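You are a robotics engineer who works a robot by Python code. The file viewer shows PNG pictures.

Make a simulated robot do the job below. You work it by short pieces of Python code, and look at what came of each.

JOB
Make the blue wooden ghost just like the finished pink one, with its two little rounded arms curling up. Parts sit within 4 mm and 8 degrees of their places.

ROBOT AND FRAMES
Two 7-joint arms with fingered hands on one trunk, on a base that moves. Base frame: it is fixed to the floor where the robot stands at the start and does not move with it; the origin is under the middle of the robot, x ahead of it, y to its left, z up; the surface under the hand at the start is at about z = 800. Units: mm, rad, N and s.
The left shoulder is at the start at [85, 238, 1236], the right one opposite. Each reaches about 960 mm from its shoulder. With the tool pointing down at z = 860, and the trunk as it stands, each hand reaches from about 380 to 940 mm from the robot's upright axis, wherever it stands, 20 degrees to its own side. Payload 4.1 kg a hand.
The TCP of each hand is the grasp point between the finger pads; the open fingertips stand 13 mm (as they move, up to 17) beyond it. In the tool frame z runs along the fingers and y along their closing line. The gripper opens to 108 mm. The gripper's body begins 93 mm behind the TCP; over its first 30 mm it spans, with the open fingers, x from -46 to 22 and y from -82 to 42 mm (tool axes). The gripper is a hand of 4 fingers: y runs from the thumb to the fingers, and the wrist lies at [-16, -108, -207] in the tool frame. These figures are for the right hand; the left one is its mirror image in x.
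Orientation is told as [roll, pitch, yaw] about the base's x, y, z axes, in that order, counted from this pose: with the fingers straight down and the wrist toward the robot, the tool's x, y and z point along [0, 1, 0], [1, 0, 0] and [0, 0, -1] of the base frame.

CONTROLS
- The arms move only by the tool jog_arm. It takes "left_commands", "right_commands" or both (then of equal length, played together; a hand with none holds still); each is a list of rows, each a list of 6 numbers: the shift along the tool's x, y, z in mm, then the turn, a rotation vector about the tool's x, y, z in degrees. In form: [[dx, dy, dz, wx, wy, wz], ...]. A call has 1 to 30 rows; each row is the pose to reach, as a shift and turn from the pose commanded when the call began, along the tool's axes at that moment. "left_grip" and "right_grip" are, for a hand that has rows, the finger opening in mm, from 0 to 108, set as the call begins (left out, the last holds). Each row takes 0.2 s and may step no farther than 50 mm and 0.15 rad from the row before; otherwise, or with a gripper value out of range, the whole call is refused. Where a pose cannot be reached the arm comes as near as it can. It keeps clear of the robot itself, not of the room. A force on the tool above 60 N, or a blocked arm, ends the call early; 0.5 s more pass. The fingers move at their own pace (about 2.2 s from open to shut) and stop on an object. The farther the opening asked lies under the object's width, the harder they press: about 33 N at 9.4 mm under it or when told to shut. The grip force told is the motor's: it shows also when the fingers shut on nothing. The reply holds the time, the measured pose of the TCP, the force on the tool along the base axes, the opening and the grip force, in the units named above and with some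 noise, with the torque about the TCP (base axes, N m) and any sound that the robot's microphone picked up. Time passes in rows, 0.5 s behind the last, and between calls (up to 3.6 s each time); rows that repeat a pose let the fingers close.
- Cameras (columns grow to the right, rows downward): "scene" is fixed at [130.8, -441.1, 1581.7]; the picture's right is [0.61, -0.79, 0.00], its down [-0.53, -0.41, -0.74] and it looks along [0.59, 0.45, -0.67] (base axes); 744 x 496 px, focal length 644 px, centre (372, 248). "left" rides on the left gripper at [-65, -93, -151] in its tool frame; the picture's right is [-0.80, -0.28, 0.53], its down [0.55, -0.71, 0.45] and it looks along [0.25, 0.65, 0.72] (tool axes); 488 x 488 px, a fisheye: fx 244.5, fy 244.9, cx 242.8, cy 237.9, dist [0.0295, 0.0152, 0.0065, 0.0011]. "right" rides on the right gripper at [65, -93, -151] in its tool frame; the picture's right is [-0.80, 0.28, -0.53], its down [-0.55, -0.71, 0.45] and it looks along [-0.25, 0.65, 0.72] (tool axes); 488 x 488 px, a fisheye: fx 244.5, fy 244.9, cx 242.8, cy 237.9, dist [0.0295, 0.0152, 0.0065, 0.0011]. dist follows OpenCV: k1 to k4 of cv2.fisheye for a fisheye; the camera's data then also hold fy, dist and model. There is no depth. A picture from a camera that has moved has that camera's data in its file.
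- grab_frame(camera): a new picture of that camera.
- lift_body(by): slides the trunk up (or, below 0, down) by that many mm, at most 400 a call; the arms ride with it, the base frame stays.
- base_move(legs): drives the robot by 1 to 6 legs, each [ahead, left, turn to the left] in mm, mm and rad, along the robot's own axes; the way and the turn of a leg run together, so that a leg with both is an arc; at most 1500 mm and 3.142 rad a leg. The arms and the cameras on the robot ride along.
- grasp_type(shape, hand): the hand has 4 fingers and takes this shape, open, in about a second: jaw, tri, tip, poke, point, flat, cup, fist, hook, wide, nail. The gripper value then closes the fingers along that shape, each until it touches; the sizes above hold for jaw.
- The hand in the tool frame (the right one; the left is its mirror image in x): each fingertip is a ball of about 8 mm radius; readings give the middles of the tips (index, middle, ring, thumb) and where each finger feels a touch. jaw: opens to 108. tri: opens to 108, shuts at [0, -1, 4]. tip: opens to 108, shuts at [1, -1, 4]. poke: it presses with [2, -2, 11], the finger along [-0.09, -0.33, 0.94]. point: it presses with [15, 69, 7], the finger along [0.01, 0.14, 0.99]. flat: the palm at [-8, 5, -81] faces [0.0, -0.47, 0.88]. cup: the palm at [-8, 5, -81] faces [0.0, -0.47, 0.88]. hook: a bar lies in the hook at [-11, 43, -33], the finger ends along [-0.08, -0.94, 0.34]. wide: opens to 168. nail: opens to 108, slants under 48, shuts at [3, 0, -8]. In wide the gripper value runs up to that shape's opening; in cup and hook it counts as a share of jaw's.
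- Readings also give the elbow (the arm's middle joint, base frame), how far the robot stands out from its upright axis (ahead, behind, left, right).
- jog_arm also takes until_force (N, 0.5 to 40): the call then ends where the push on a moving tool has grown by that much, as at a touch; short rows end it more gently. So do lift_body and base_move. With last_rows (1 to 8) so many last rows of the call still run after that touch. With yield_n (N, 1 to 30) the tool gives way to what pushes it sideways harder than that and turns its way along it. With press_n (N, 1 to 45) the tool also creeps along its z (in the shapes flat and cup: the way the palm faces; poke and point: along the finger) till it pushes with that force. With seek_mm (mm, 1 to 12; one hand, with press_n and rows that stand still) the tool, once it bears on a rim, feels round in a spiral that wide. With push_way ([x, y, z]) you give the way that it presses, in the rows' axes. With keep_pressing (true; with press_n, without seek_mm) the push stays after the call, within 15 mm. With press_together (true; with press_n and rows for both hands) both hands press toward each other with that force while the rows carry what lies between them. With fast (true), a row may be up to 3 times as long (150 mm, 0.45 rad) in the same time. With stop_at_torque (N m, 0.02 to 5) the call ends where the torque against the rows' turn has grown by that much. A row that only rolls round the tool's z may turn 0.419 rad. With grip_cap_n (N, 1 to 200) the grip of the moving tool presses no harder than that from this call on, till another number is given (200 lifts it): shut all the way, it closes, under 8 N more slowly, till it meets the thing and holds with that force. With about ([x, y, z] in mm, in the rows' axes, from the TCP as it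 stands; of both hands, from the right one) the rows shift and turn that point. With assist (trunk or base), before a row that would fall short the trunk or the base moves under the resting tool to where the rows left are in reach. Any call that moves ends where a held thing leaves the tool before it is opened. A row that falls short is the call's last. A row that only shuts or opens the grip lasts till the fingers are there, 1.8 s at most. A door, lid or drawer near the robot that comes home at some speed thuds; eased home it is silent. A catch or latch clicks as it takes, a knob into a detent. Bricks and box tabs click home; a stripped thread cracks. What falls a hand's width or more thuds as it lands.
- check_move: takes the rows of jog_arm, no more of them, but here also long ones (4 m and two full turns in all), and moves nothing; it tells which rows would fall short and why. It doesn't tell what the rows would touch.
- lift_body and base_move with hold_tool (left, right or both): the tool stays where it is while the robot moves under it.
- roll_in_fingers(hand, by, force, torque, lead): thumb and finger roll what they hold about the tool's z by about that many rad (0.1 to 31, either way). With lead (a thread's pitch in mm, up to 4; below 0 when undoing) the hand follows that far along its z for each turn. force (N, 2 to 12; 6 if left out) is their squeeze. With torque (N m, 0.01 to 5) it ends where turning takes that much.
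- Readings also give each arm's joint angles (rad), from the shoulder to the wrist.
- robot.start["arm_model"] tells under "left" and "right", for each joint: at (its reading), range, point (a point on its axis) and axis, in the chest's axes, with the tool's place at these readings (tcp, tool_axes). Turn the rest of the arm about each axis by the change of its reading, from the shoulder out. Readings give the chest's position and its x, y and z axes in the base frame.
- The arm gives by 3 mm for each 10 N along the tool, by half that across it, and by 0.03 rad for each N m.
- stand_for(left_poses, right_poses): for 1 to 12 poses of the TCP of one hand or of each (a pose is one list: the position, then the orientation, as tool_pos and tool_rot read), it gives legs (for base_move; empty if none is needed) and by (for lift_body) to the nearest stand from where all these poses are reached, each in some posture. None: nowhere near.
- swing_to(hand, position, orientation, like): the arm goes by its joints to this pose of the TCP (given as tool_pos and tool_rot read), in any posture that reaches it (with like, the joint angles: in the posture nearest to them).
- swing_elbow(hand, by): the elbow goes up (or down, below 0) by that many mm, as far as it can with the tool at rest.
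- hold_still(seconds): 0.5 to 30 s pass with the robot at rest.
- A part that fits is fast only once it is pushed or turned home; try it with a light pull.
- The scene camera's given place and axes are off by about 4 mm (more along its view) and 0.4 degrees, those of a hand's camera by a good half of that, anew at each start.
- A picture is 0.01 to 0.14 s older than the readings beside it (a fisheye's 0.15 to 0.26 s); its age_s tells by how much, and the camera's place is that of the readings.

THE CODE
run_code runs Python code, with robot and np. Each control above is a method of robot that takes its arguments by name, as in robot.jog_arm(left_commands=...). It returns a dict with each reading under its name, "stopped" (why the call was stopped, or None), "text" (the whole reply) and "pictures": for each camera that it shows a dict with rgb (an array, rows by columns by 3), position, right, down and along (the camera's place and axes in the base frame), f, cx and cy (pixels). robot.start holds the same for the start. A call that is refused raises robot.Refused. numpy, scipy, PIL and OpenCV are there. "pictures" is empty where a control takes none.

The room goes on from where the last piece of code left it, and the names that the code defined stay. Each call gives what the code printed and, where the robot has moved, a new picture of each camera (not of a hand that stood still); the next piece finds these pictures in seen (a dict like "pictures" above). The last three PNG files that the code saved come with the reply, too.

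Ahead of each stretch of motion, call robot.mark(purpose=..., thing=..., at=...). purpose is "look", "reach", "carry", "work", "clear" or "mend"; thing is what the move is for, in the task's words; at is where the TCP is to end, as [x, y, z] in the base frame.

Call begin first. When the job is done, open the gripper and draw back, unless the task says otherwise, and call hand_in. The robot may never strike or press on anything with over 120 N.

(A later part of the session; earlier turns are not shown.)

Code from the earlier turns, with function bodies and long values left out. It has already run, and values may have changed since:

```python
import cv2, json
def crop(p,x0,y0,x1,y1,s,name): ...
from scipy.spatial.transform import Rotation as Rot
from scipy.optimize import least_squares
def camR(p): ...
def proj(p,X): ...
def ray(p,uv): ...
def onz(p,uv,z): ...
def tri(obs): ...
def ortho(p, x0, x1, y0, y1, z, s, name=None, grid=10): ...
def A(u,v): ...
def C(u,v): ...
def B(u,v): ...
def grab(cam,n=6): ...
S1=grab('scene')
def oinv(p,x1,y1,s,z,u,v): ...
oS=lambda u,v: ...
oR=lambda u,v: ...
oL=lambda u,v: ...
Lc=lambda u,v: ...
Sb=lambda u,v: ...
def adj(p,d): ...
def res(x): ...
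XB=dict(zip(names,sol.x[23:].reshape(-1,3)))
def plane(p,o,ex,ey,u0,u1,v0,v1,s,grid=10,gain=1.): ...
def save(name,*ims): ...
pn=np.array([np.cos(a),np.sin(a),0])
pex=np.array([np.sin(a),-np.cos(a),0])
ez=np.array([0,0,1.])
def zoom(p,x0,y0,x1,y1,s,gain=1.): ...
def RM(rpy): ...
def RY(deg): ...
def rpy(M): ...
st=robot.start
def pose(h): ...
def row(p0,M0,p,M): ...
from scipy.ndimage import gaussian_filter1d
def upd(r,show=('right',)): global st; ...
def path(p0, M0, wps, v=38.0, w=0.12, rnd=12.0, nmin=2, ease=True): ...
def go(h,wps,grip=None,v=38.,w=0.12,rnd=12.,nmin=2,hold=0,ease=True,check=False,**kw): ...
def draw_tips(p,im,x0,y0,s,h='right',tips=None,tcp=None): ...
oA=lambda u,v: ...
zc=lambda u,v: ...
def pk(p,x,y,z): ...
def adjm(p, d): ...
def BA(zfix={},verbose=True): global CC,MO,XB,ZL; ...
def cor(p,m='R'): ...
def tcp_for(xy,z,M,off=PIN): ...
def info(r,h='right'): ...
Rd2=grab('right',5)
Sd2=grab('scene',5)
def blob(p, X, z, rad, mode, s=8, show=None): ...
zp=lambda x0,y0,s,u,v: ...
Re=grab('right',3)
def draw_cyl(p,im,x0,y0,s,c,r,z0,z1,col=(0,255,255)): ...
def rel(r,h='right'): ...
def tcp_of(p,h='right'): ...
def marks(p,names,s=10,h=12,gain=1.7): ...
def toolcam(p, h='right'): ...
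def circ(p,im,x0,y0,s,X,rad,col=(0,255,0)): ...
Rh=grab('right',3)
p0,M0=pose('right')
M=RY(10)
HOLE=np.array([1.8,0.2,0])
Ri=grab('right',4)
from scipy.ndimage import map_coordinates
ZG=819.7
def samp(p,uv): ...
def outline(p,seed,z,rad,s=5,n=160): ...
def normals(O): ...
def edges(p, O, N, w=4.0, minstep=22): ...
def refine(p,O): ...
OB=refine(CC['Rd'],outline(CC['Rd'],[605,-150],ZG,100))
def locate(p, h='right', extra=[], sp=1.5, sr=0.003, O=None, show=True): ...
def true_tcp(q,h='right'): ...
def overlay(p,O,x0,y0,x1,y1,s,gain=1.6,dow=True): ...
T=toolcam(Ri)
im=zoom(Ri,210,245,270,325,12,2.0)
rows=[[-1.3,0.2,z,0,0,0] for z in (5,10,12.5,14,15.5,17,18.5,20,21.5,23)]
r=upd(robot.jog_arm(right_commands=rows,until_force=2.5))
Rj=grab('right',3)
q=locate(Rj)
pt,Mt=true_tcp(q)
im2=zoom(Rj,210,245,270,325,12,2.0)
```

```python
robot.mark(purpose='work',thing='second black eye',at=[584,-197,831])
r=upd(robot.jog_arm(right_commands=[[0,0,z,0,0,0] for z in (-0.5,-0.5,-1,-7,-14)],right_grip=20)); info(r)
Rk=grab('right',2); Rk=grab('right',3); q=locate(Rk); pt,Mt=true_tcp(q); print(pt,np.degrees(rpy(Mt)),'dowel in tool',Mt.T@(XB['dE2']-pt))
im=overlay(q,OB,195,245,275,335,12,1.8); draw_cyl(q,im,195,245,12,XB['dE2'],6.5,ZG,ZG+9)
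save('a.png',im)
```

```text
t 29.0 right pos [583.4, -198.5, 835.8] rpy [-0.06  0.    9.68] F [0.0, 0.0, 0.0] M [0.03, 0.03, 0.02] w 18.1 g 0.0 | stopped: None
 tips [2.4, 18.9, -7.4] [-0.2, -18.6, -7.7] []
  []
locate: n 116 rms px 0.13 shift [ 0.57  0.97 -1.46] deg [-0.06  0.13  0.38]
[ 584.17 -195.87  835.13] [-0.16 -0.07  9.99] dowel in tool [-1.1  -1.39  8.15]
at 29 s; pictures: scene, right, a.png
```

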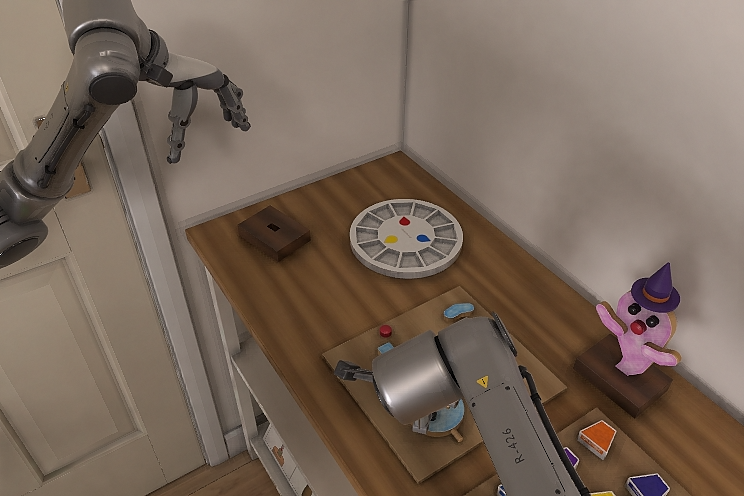

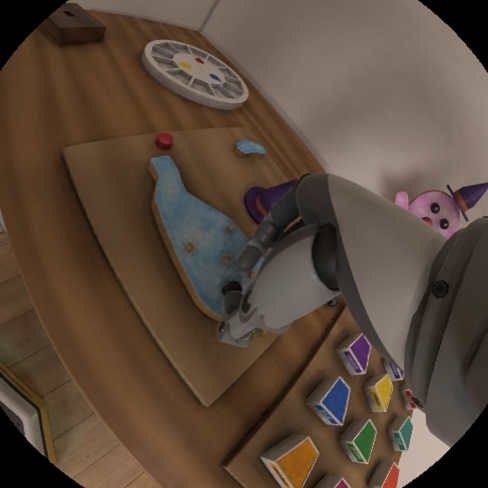

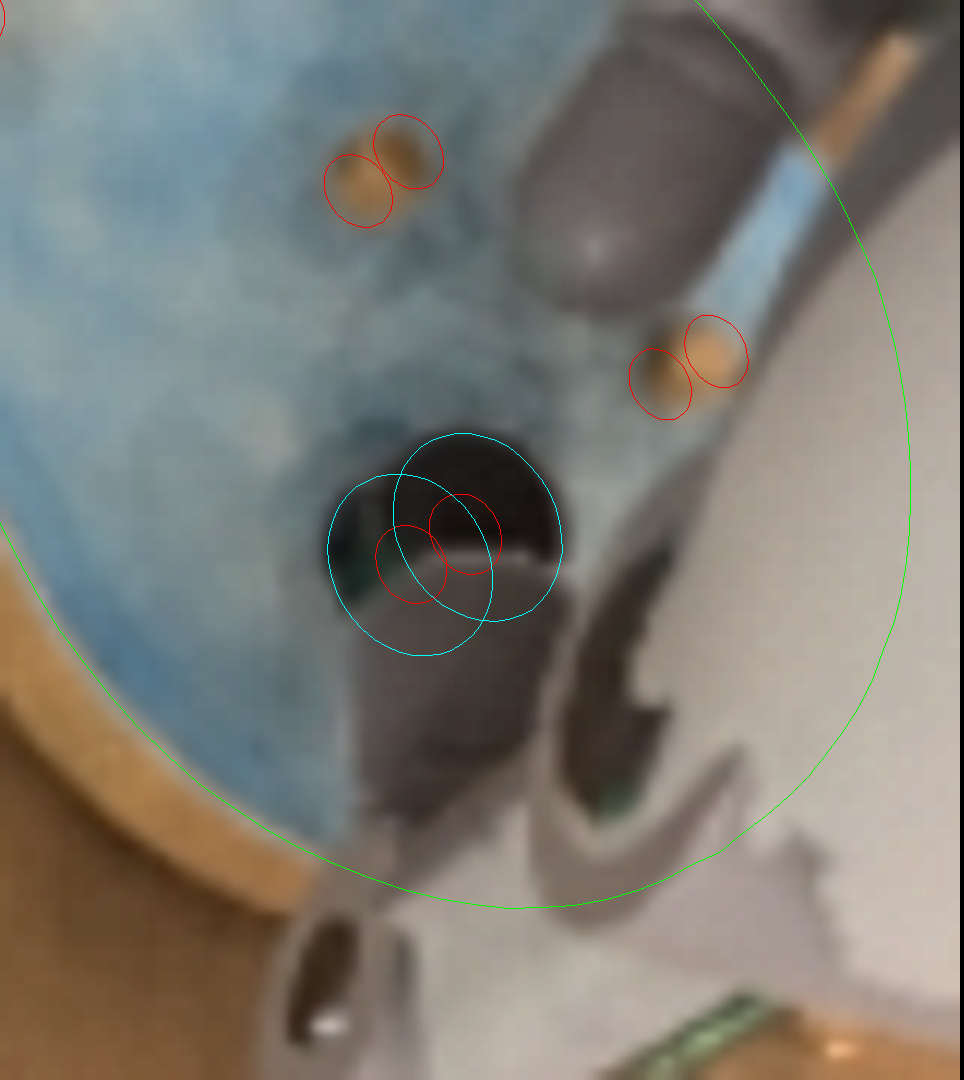

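```python
r=upd(robot.jog_arm(right_commands=[[-1.5,-0.4,0,0,0,0],[-3,-0.8,0,0,0,0],[-3,-0.8,0.5,0,0,0],[-3,-0.8,1,0,0,0]],right_grip=0,grip_cap_n=15)); info(r)
r=upd(robot.jog_arm(right_commands=[[0,0,0,0,0,0]]*6,press_n=15)); info(r)
Rl=grab('right',2); Rl=grab('right',3); q=locate(Rl); pt,Mt=true_tcp(q); print(pt,np.degrees(rpy(Mt)),'dowel in tool',Mt.T@(XB['dE2']-pt))
im=overlay(q,OB,195,245,275,335,12,1.8); draw_cyl(q,im,195,245,12,XB['dE2'],6.5,ZG,ZG+9)
save('a.png',im)
```

```text
t 30.3 right pos [584.6, -204.4, 834.8] rpy [-0.06  0.    9.68] F [-0.6, 0.4, 0.2] M [0.02, 0.03, -0.03] w 0.0 g 14.5 | stopped: None
 tips [8.8, 4.6, -8.1] [3.6, -5.8, -10.2] []
  []
t 32.0 right pos [584.9, -202.6, 830.3] rpy [ 0.11 -0.4   9.68] F [0.2, -1.3, 14.7] M [0.11, 0.03, 0.0] w 0.0 g 14.6 | stopped: None
 tips [4.3, 3.6, -8.9] [3.0, -6.3, -10.0] ['heard: snap']
  ['heard: snap']
locate: n 116 rms px 0.13 shift [ 1.54  1.07 -1.04] deg [-0.09  0.07  0.33]
[ 585.61 -199.97  831.06] [ 0.11 -0.38 10.09] dowel in tool [ 3.16 -2.1   4.08]
at 32 s; pictures: scene, right, a.png
```

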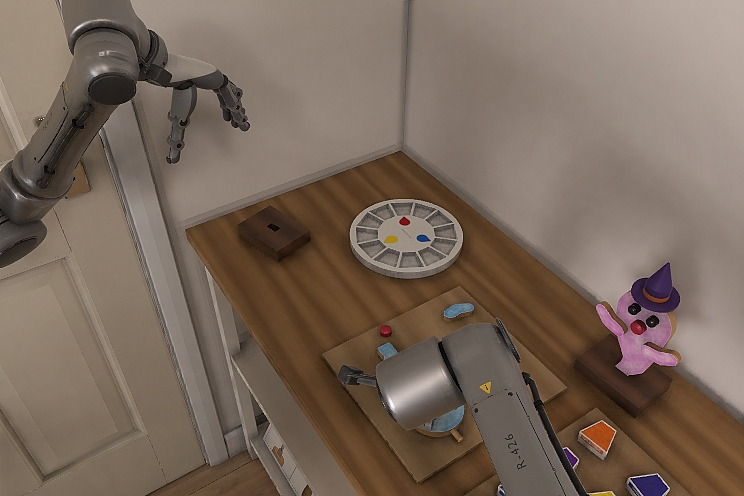

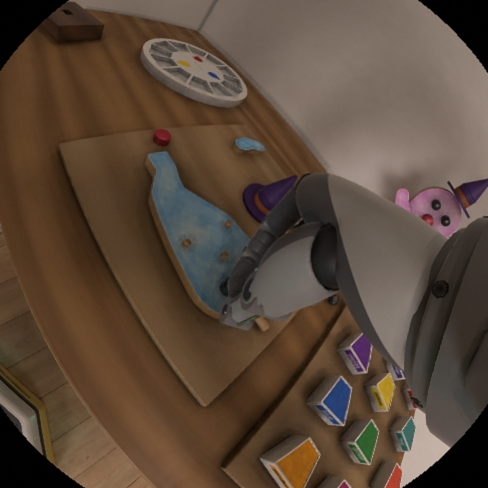

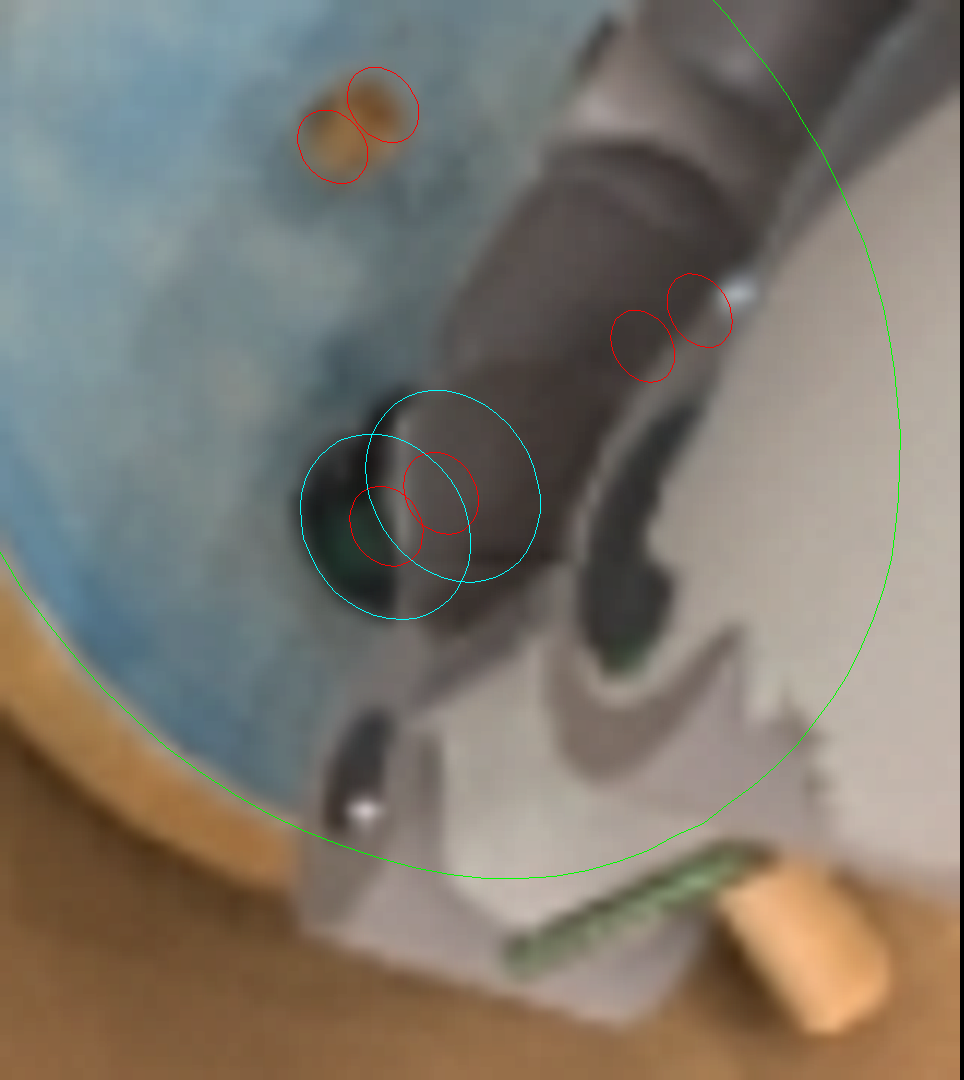

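```python
def RT(yaw,tilt): return RY(yaw)@Rot.from_euler('y',tilt,degrees=True).as_matrix()
qe,qh=locate(Re),locate(Rh)
save('a.png',ortho(CC['Rd'],590,760,-440,-270,807.7,5),ortho(cor(S1,'S'),590,760,-440,-270,807.7,4))
save('b.png',zoom(Re,235,440,280,485,10,2.4),zoom(Rh,248,443,293,488,10,2.4),zoom(Rd2,245,310,290,355,10,2.4))
p0,M0=pose('right')
for yaw,t1,yaw2,t2,spot in [(-56,35,-56,-52,[725,-280]),(-56,35,-20,-52,[700,-120]),(-56,35,0,-52,[700,-120]),(-56,35,30,-52,[700,-120]),(124,-50,90,40,[700,-120])]:
    seq=[([600,-220,880],RY(10)),([660,-320,870],RT(yaw,t1)),([671,-323,812],RT(yaw,t1)),([671,-323,890],RT(yaw,t1*.5)),(spot+[890],RT(yaw2,t2)),(spot+[817],RT(yaw2,t2))]
    print(yaw,t1,yaw2,t2,robot.check_move(right_commands=[row(p0,M0,p,M) for p,M in seq])['text'].split('\nright fingertips')[0])
```

```text
locate: n 49 rms px 0.08 shift [ 0.27  1.24 -0.58] deg [ 0.04 -0.01 -0.02]
locate: n 42 rms px 0.09 shift [ 0.34  2.8  -0.5 ] deg [ 0.05 -0.01 -0.04]
-56 35 -56 -52 right hand would fall short: row 5, 6 (row 5: the arm is stretched; short by 7.0 mm and 0.122 rad; the last pose is in reach with the trunk moved by -150.0 mm; with assist the robot looks for a place from which the rows are in reach)
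-56 35 -20 -52 every row is in reach
-56 35 0 -52 every row is in reach
-56 35 30 -52 every row is in reach
124 -50 90 40 right hand would fall short: row 2, 3, 4, 5, 6 (row 2: joint 5, 7 at its end (1 is at the shoulder); short by 15.0 mm and 0.262 rad; no clear posture reaches the last pose from here; it does with the base 100.0 mm ahead and 0.0 to the left and the trunk moved by -150.0; with assist the robot looks for a place from which the rows are in reach)
at 32 s; pictures: scene, a.png, b.png
```

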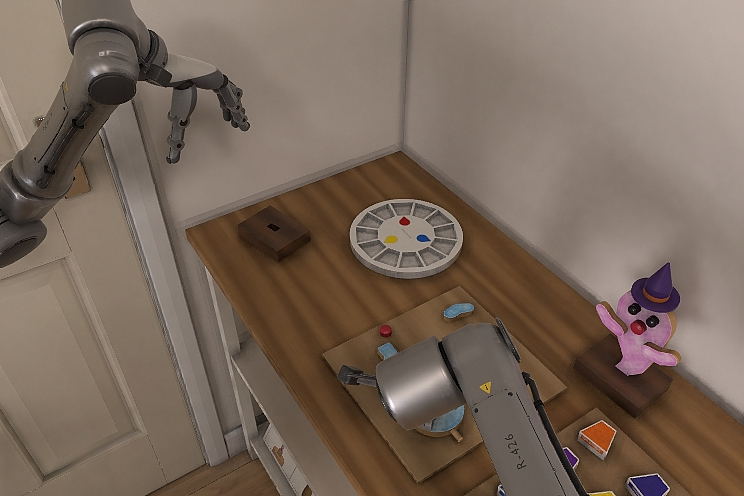

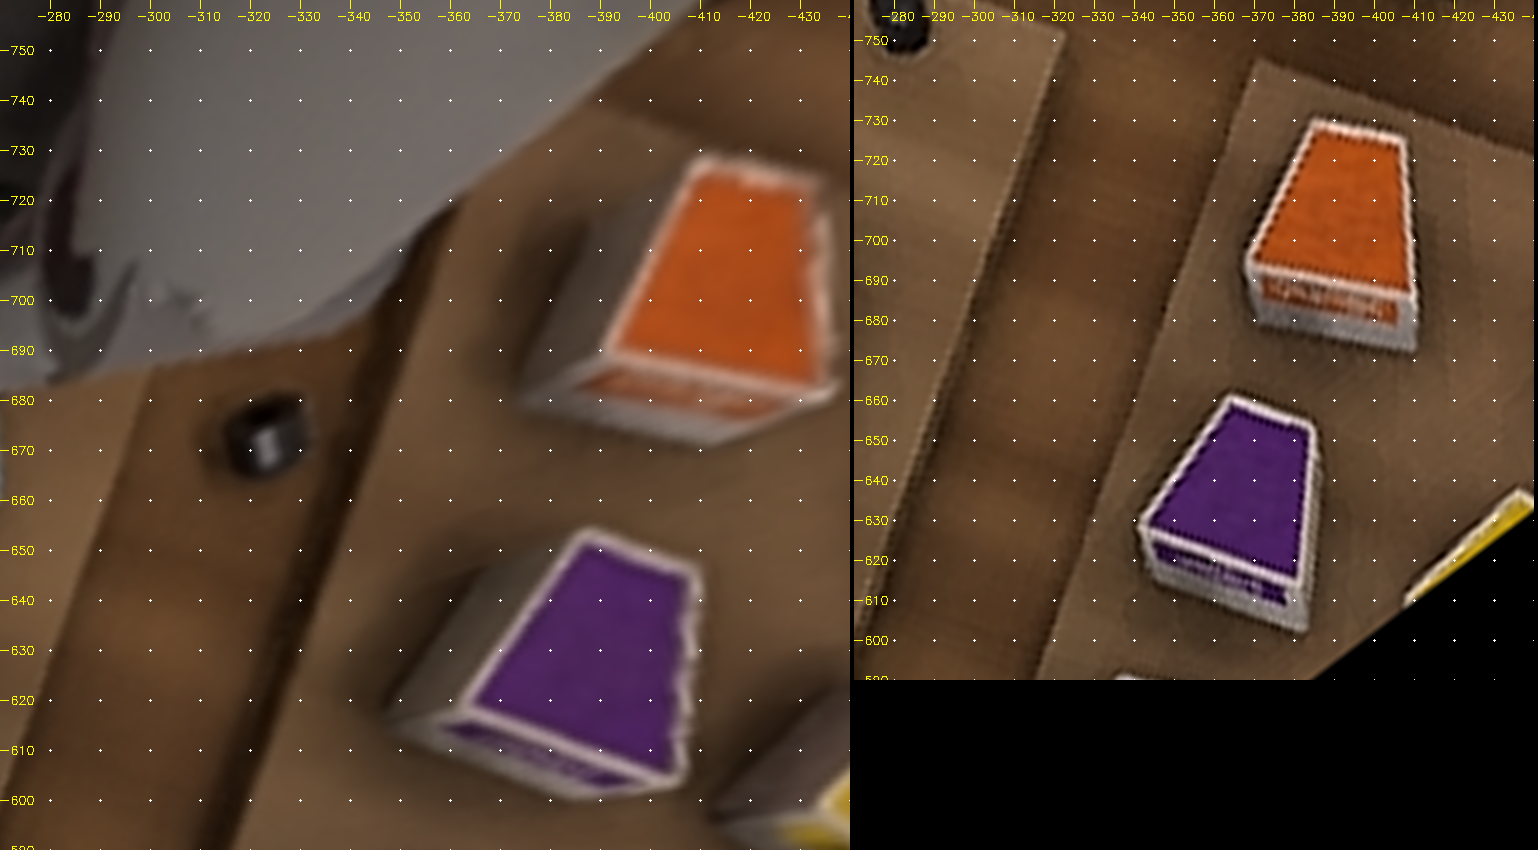

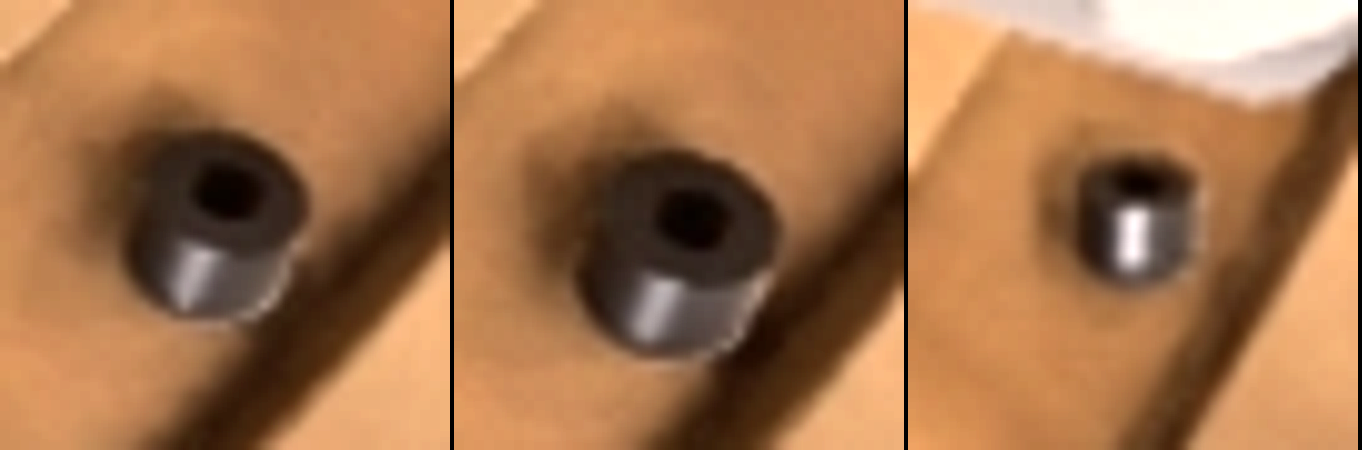

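```python
Sc=cor(Sd2,'S')
H,rr=tri([(qe,zp(235,440,10,226,190)),(qh,zp(248,443,10,692-454,216)),(CC['Rd'],zp(245,310,10,1137-908,180)),(Sc,zp(520,400,12,268,254))]); print(H,rr)
def cylpts(H,a,r=6.5,L=9):
    a=a/np.linalg.norm(a); e1=np.cross(a,ez if abs(a[2])<.99 else [1,0,0]); e1/=np.linalg.norm(e1); e2=np.cross(a,e1); t=np.linspace(0,2*np.pi,40)[:,None]
    c=np.cos(t)*e1+np.sin(t)*e2
    return [H+r*c,H-L*a+r*c,H-(L+2)*a+r*.62*c]
def dirn(az,el): az,el=np.radians([az,el]); return np.array([np.cos(az)*np.cos(el),np.sin(az)*np.cos(el),np.sin(el)])
def show_eye(views,H,a):
    out=[]
    for p in views:
        uv=proj(p,H-5*a); x0,y0=int(uv[0])-15,int(uv[1])-15; im=zoom(p,x0,y0,x0+30,min(y0+30,p['rgb'].shape[0]),12,2.4)
        for c in cylpts(H,a): cv2.polylines(im,[((proj(p,c)-[x0,y0]+.5)*12).astype(np.int32)],True,(0,255,0),1)
        out.append(im)
    return out
save('a.png',*show_eye([qe,qh,CC['Rd'],Sc],H,dirn(34,28)))
save('b.png',*show_eye([qe,qh,CC['Rd'],Sc],H,dirn(36,35)))
print([onz(CC['Rd'],proj(CC['Rd'],X),807.7) for X in ([680,-372,828],)])
```

```text
[ 675.86 -320.21  810.95] [array([-0.2,  0.1]), array([-0.4,  0. ]), array([ 0.2, -0.1]), array([ 0.2, -0.1])]
[array([ 690.92, -392.09,  807.7 ])]
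at 32 s; pictures: a.png, b.png
```

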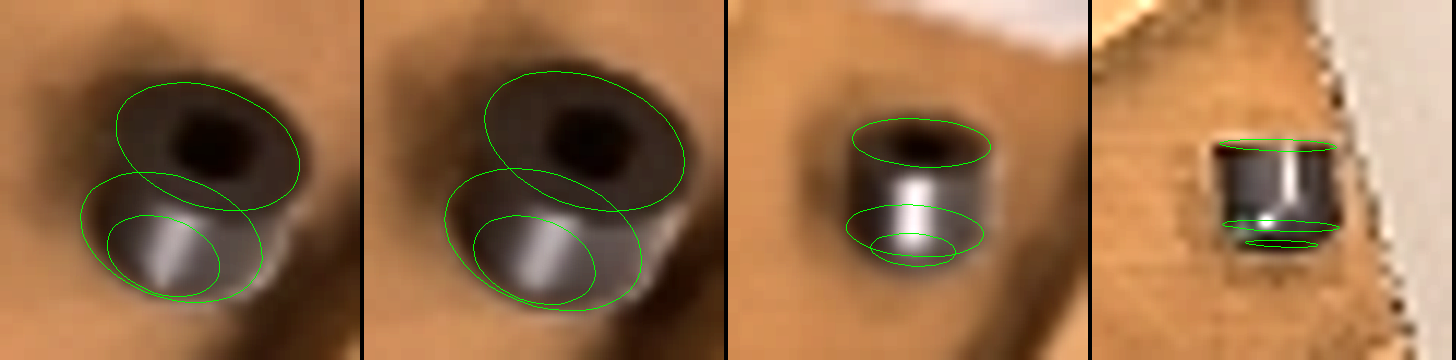

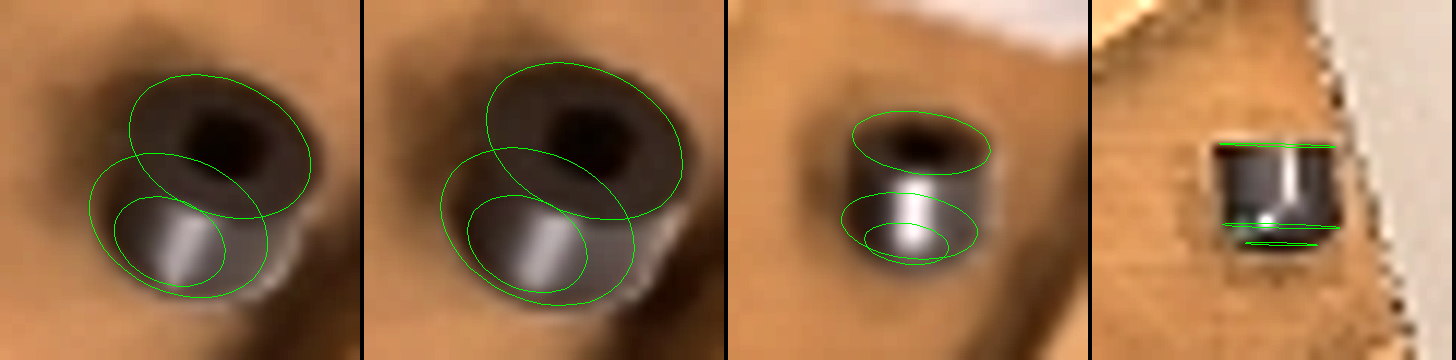

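```python
robot.mark(purpose='mend',thing='dropped black eye',at=[671,-324,813])
p0,M0=pose('right')
r=go('right',[(p0+[3,-4,30],M0),([620,-255,880],RT(-15,12))],v=30)
r=upd(robot.grasp_type(shape='tip',hand='right'))
PT=np.array([0.5,-0.3,3.4]); PE=np.array([673.1,-322.4,810.]); M=RT(-52,35)
r=go('right',[(PE-M@PT+[-5,5,62],RT(-45,31)),(PE-M@PT+[0,0,38],M)],grip=22,v=25,w=0.1,hold=1); info(r)
Rm=grab('right',2); Rm=grab('right',4)
save('a.png',zoom(Rm,150,220,300,370,7,1.6))
```

```text
t 34.0 right pos [618.1, -254.3, 873.5] rpy [ 11.86   0.4  -15.3 ] F [-0.6, 0.0, 0.1] M [-0.03, 0.03, 0.02] w 0.0 g 14.6 | stopped: None
t 34.9 right pos [618.0, -254.1, 873.4] rpy [ 11.86   0.46 -15.13] F [-0.6, -0.1, 0.0] M [-0.01, 0.0, -0.02] w 103.7 g 0.1 | stopped: None
t 37.6 right pos [672.1, -324.3, 850.5] rpy [ 34.95   0.   -52.02] F [-0.6, 0.6, -0.7] M [0.0, 0.03, 0.0] w 21.7 g 0.1 | stopped: None
 tips [1.1, 18.5, 3.3] [-0.8, -18.9, 2.2] []
  []
at 38 s; pictures: scene, right, a.png
```

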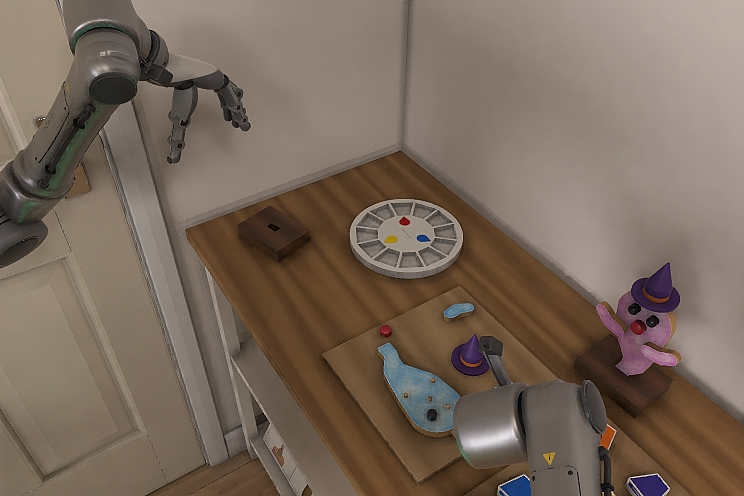

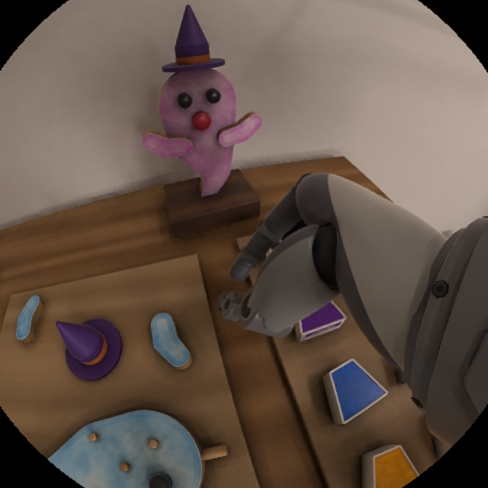

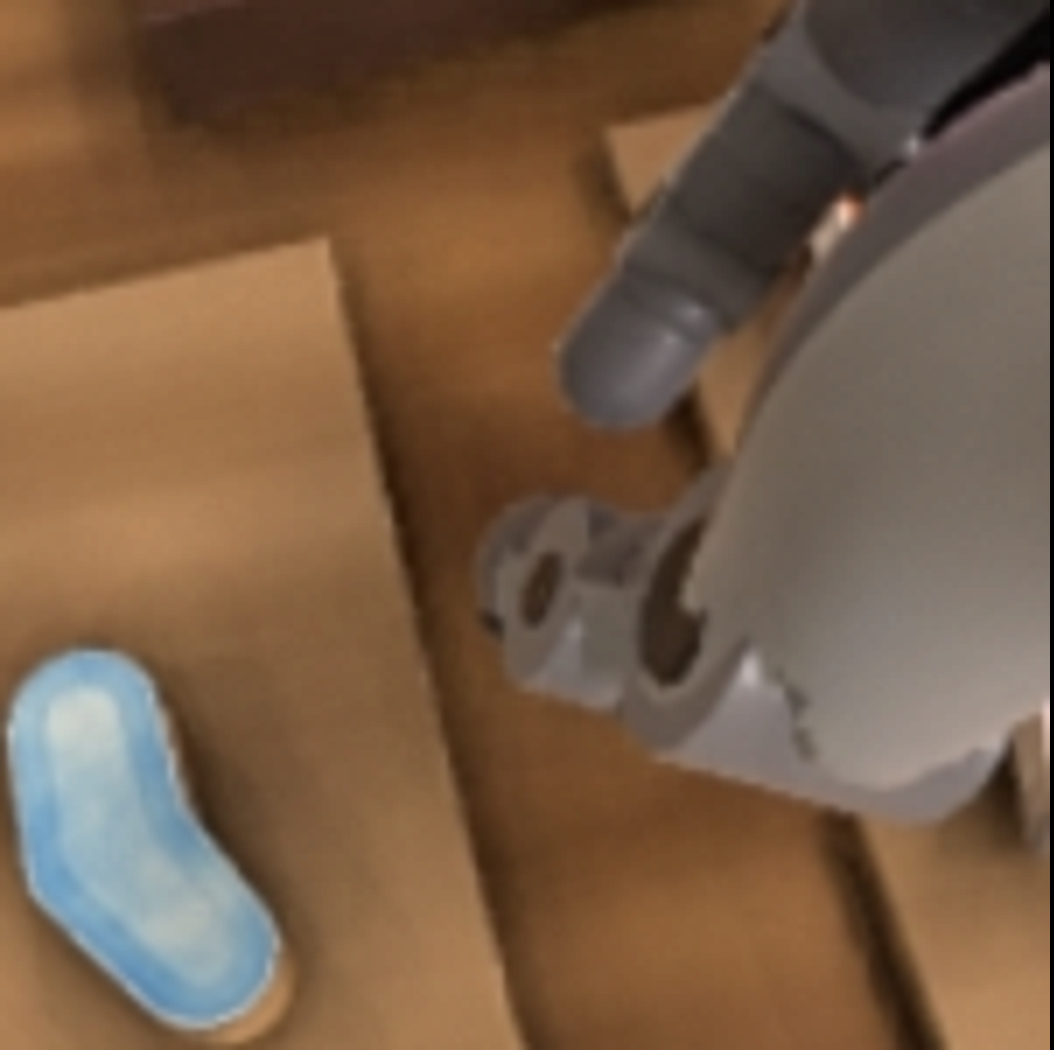

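```python
# thickness of the loose arms from views on opposite sides
for z in (816.7,817.7,818.7,819.7):
    o=[refine(p,outline(p,[678,-254],z,40,n=70)).mean(0) for p in (CC['Ra'],CC['Rb'],CC['R'],CC['S'],qe)]
    o2=[refine(p,outline(p,[778,-118],z,40,n=70)).mean(0) for p in (CC['Ra'],CC['Rd'],CC['R'],CC['S'],qe)]
    print(z,np.std(o,0),np.mean(o,0),np.std(o2,0),np.mean(o2,0))
```

```text
816.7 [0.96 0.7  0.  ] [ 677.62 -255.82  816.7 ] [0.7  0.15 0.  ] [ 779.45 -120.22  816.7 ]
817.7 [0.72 0.44 0.  ] [ 677.4  -255.63  817.7 ] [0.62 0.11 0.  ] [ 778.75 -120.54  817.7 ]
818.7 [0.54 0.21 0.  ] [ 677.19 -255.44  818.7 ] [0.6  0.09 0.  ] [ 778.04 -120.86  818.7 ]
819.7 [0.48 0.22 0.  ] [ 676.97 -255.25  819.7 ] [0.63 0.1  0.  ] [ 777.34 -121.18  819.7 ]
at 38 s; pictures: none, as the robot has not moved
```

```python
ZA=819.2
OAR=refine(CC['Ra'],outline(CC['Ra'],[678,-254],ZA,40,n=70)); OAL=refine(CC['Rb'],outline(CC['Rb'],[778,-120],ZA,40,n=70))
def locate(p,h='right',extra=[],sp=1.5,sr=0.003,O=None,show=True):
    Os=[OB] if O is None else O; O=np.vstack(Os); N=np.vstack([np.cross(normals(o),ez) for o in Os]); q0=cor(p,h[0].upper()); d=np.zeros(6)
    for w in (6,3,2):
        q=adj(q0,d); E=[edges(q,o,np.cross(normals(o),ez),w) for o in Os]; e,n,ok=[np.concatenate([x[k] for x in E]) for k in range(3)]
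        def res(x):
            qq=adj(q0,x); r=((proj(qq,O[ok])-e[ok])*n[ok]).sum(1)/.6
            return np.r_[r,x[:3]/sp,x[3:]/sr,np.ravel([(proj(qq,X)-uv)/.3 for X,uv in extra])]
        sol=least_squares(res,d,loss='soft_l1',x_scale=[1,1,1,.005,.005,.005]); d=sol.x
    q=adj(q0,d)
    if show: print('locate: n',ok.sum(),'rms px',round(np.std(res(d)[:ok.sum()])*.6,2),'shift',d[:3],'deg',np.degrees(d[3:]))
    return q
qm=locate(Rm,O=[OAR,OAL],extra=[(XB['cFR'],zp(150,220,7,329,238))]); pt,Mt=true_tcp(qm); print(pt,np.degrees(rpy(Mt)),'pinch to eye',PE-(pt+Mt@PT))
locate(Rm)
pcs=np.array([onz(cor(S1,'S'),B(*uv),828.5) for uv in [(118,826),(350,655),(790,982),(553,1178)]]); pc=pcs.mean(0); print(pc)
save('a.png',plane(qm,pc-6*pn,pex,ez,-80,80,-30,170,5,gain=1.3),plane(qm,pc-17.5*pn,pex,ez,-80,80,-30,170,5,gain=1.3))
save('b.png',zoom(Rm,130,0,280,240,5,1.3))
```

```text
locate: n 140 rms px 0.12 shift [-1.48 -0.19 -0.91] deg [0.15 0.04 0.02]
[ 670.15 -324.56  850.74] [ 35.17   0.05 -52.03] pinch to eye [  1.27   0.46 -38.24]
locate: n 66 rms px 0.13 shift [ 0.35  0.63 -0.78] deg [-0.01  0.01  0.04]
[ 815.53 -377.64  828.5 ]
at 38 s; pictures: a.png, b.png
```

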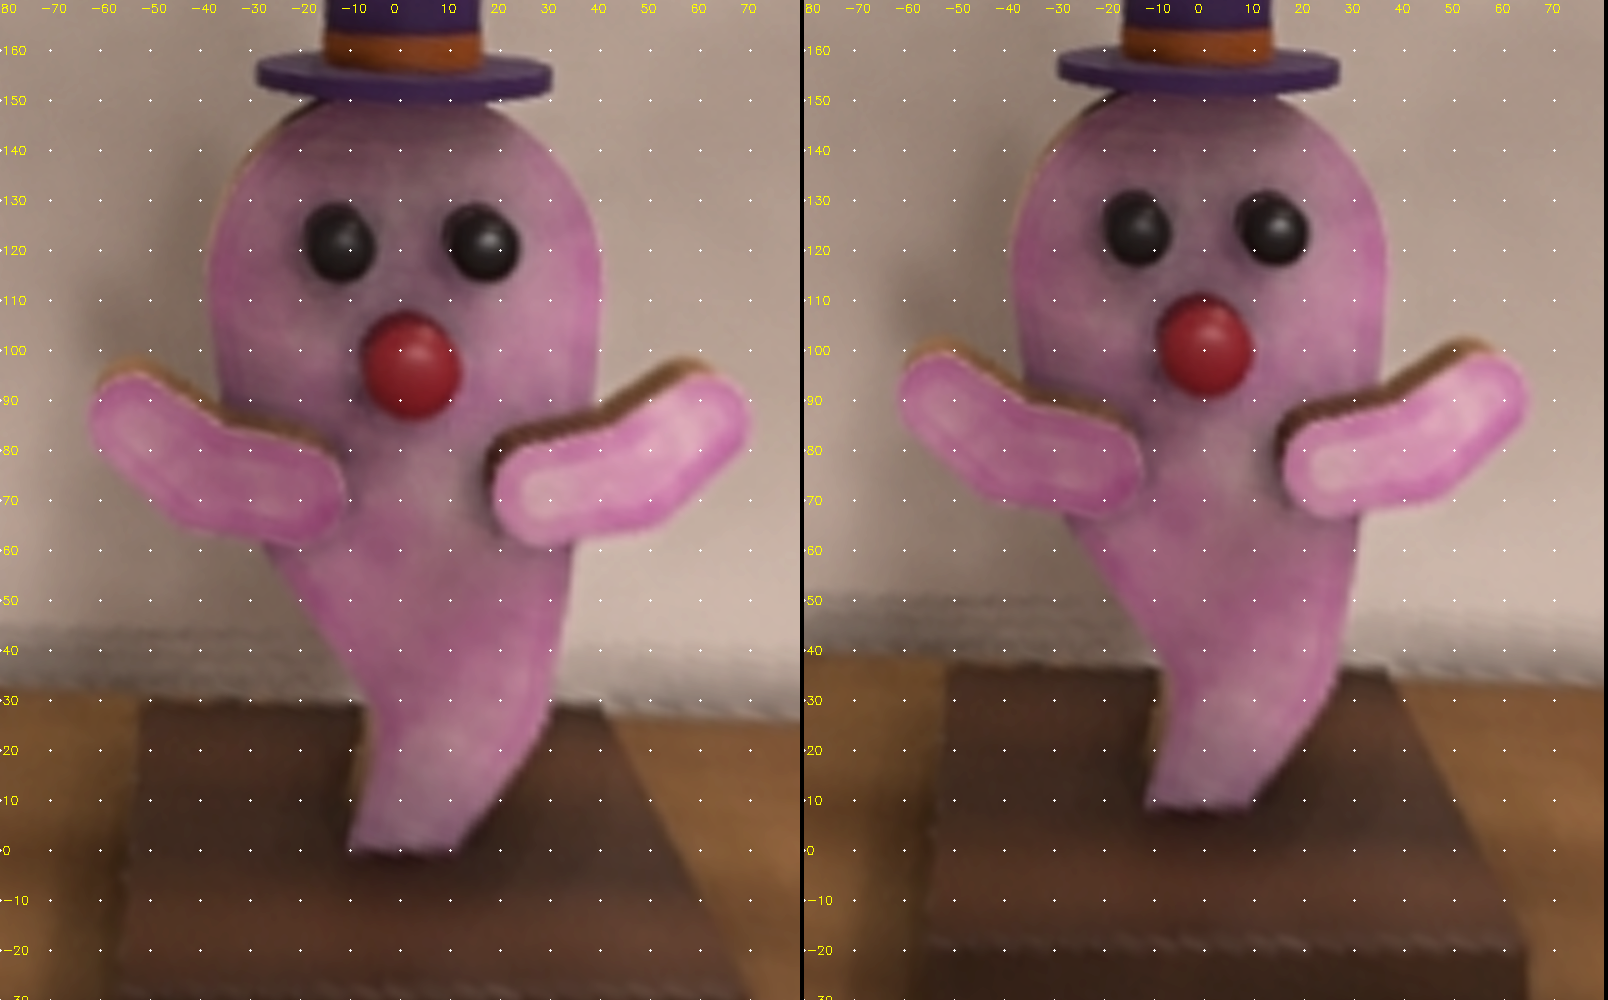

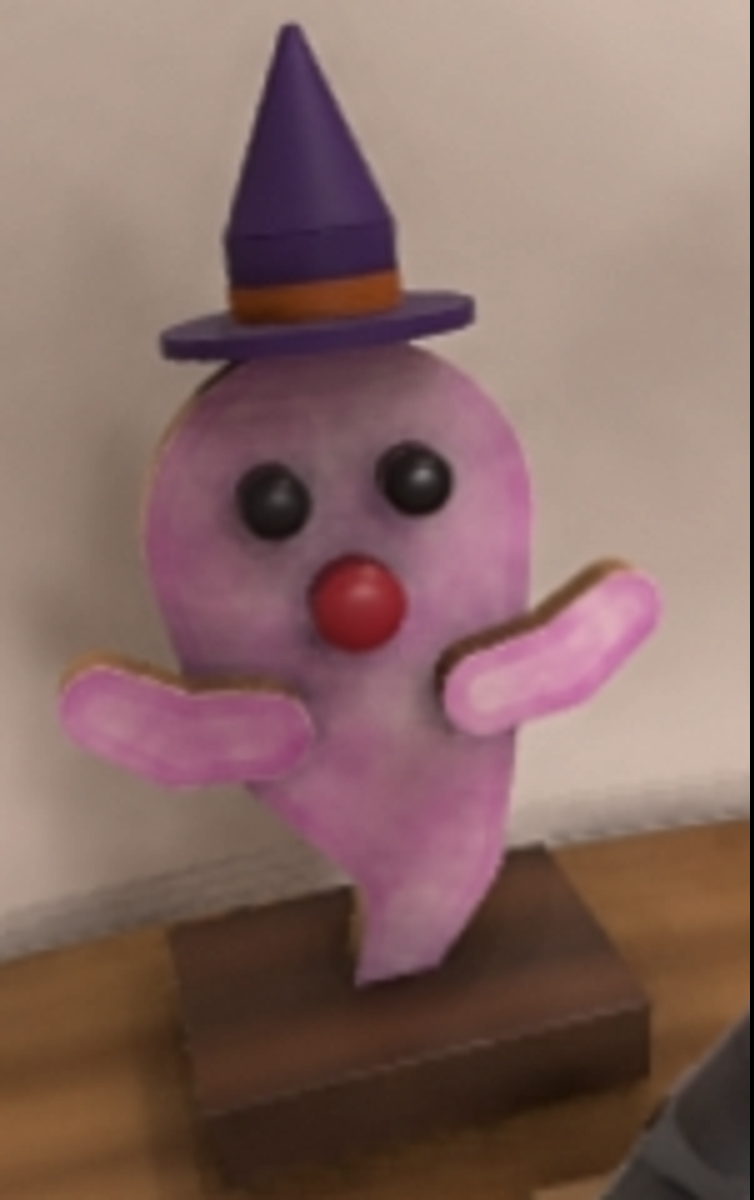

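```python
def rel_go(h,dws,M0=None,**kw):
    # straight shifts given in base axes
    M0=pose(h)[1] if M0 is None else M0; rows=[list(M0.T@np.asarray(d,float))+[0,0,0] for d in dws]
    return upd(robot.jog_arm(**{h+'_commands':rows},**kw),(h,))
r=rel_go('right',[[1.3,.5,-z] for z in (5,10,15,20,25,30,33,35,36.5,38,39.5,41,42.5)],until_force=2.2); info(r)
Rn=grab('right',2); Rn=grab('right',4)
qn=locate(Rn,O=[OAR,OAL]); pt,Mt=true_tcp(qn); print(pt,np.degrees(rpy(Mt)),'pinch to eye',PE-(pt+Mt@PT))
im=zoom(Rn,205,245,275,325,12,2.0)
for c in cylpts(H,dirn(38,33)): cv2.polylines(im,[((proj(qn,c)-[205,245]+.5)*12).astype(np.int32)],True,(0,255,255),1)
T=toolcam(Rn); circ(T,im,205,245,12,st['right_fingertips'][0],7.5); circ(T,im,205,245,12,st['right_fingertips'][3],8.5)
save('a.png',im)
```

```text
t 39.7 right pos [674.5, -323.9, 821.9] rpy [ 34.78  -0.11 -52.02] F [-0.2, 0.6, 0.9] M [-0.07, 0.02, 0.02] w 23.3 g 0.1 | stopped: stopped in row 8 (right hand): the force on the tool changed by as much as was asked; the commanded pose now lies on the row's line, as far along as the tool got
 tips [0.5, 17.7, 3.8] [-0.8, -18.9, 2.2] ['right_touch: [-, -, [-37.6, 20.2, -32.2], -]']
  ["stopped in row 8 (right hand): the force on the tool changed by as much as was asked; the commanded pose now lies on the row's line, as far along as the tool got"]
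locate: n 115 rms px 0.08 shift [-0.81  0.92 -0.97] deg [-0.03  0.11 -0.03]
[ 671.86 -324.72  822.24] [ 34.76  -0.14 -51.98] pinch to eye [-0.43  0.64 -9.73]
at 40 s; pictures: scene, right, a.png
```

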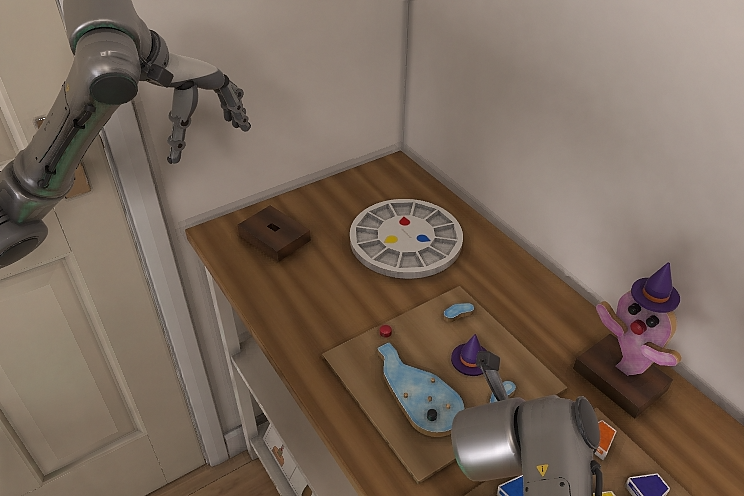

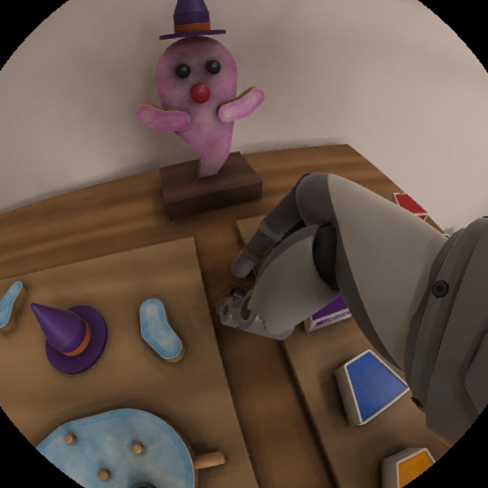

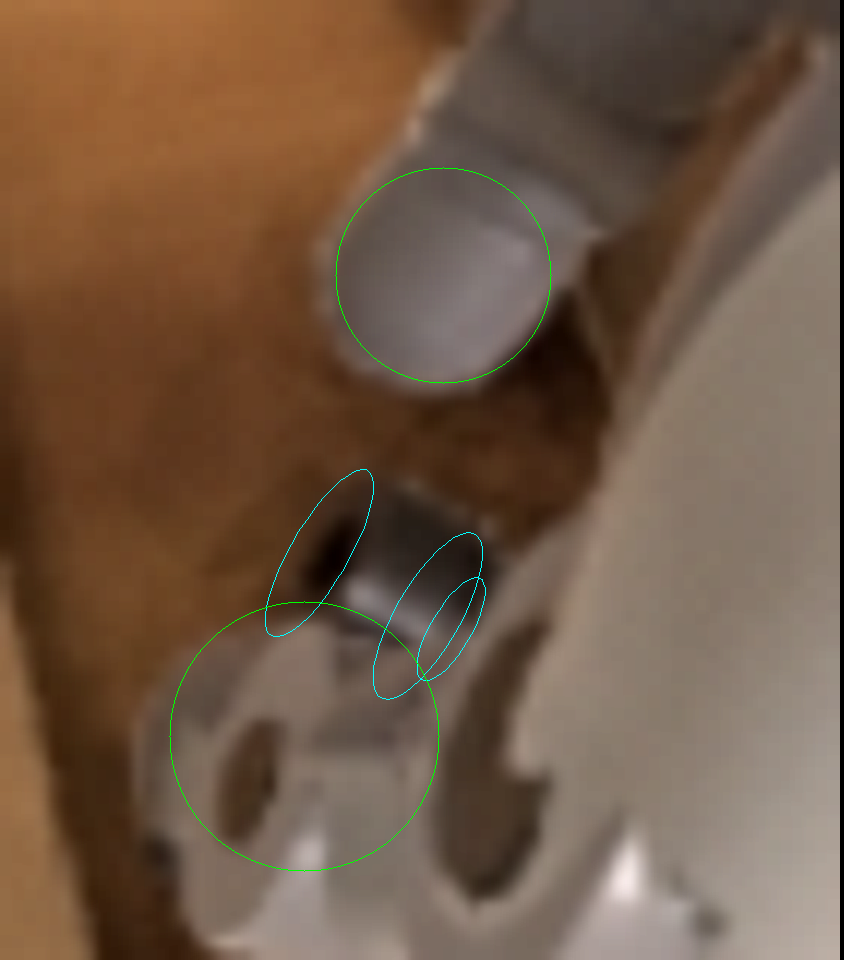

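```python
def go_true(h,pt,Mt,wps,**kw):
    # waypoints in the landmark frame, the hand being located at (pt,Mt)
    p0,M0=pose(h); return go(h,[(p0+M0@Mt.T@(np.asarray(p)-pt),M0@Mt.T@M) for p,M in wps],**kw)
PT=np.array([0.2,-0.5,3.0]); PE=np.array([672.7,-322.6,810.6]); M=RT(-52,25.5)@Rot.from_euler('x',-5,degrees=True).as_matrix()
r=go_true('right',pt,Mt,[(PE-M@PT+[0,0,8],M),(PE-M@PT+[0,0,-1],M)],v=2.5,w=0.06,rnd=0,ease=False,until_force=2.2); info(r)
Ro=grab('right',2); Ro=grab('right',4)
qo=locate(Ro,O=[OAR,OAL]); pt,Mt=true_tcp(qo); print(pt,np.degrees(rpy(Mt)),'pinch to eye',PE-(pt+Mt@PT))
im=zoom(Ro,205,245,275,325,12,2.0)
for c in cylpts(H,dirn(38,33)): cv2.polylines(im,[((proj(qo,c)-[205,245]+.5)*12).astype(np.int32)],True,(0,255,255),1)
T=toolcam(Ro); circ(T,im,205,245,12,st['right_fingertips'][0],7.5); circ(T,im,205,245,12,st['right_fingertips'][3],8.5)
save('a.png',im)
```

```text
t 41.7 right pos [675.4, -322.7, 816.1] rpy [ 26.13  -4.64 -54.26] F [-0.3, -0.4, 0.8] M [0.0, 0.02, -0.01] w 21.3 g 0.0 | stopped: stopped in row 7 (right hand): the force on the tool changed by as much as was asked; the commanded pose now lies on the row's line, as far along as the tool got
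 tips [0.5, 17.7, 3.8] [-0.8, -18.9, 2.2] ['right_touch: [-, -, -, [-6.8, -21.0, 12.0]]']
  ["stopped in row 7 (right hand): the force on the tool changed by as much as was asked; the commanded pose now lies on the row's line, as far along as the tool got"]
locate: n 70 rms px 0.07 shift [-1.52  0.46  0.73] deg [0.02 0.02 0.02]
[ 671.68 -322.78  816.71] [ 26.15  -4.68 -54.19] pinch to eye [-0.03 -0.93 -3.47]
at 42 s; pictures: scene, right, a.png
```

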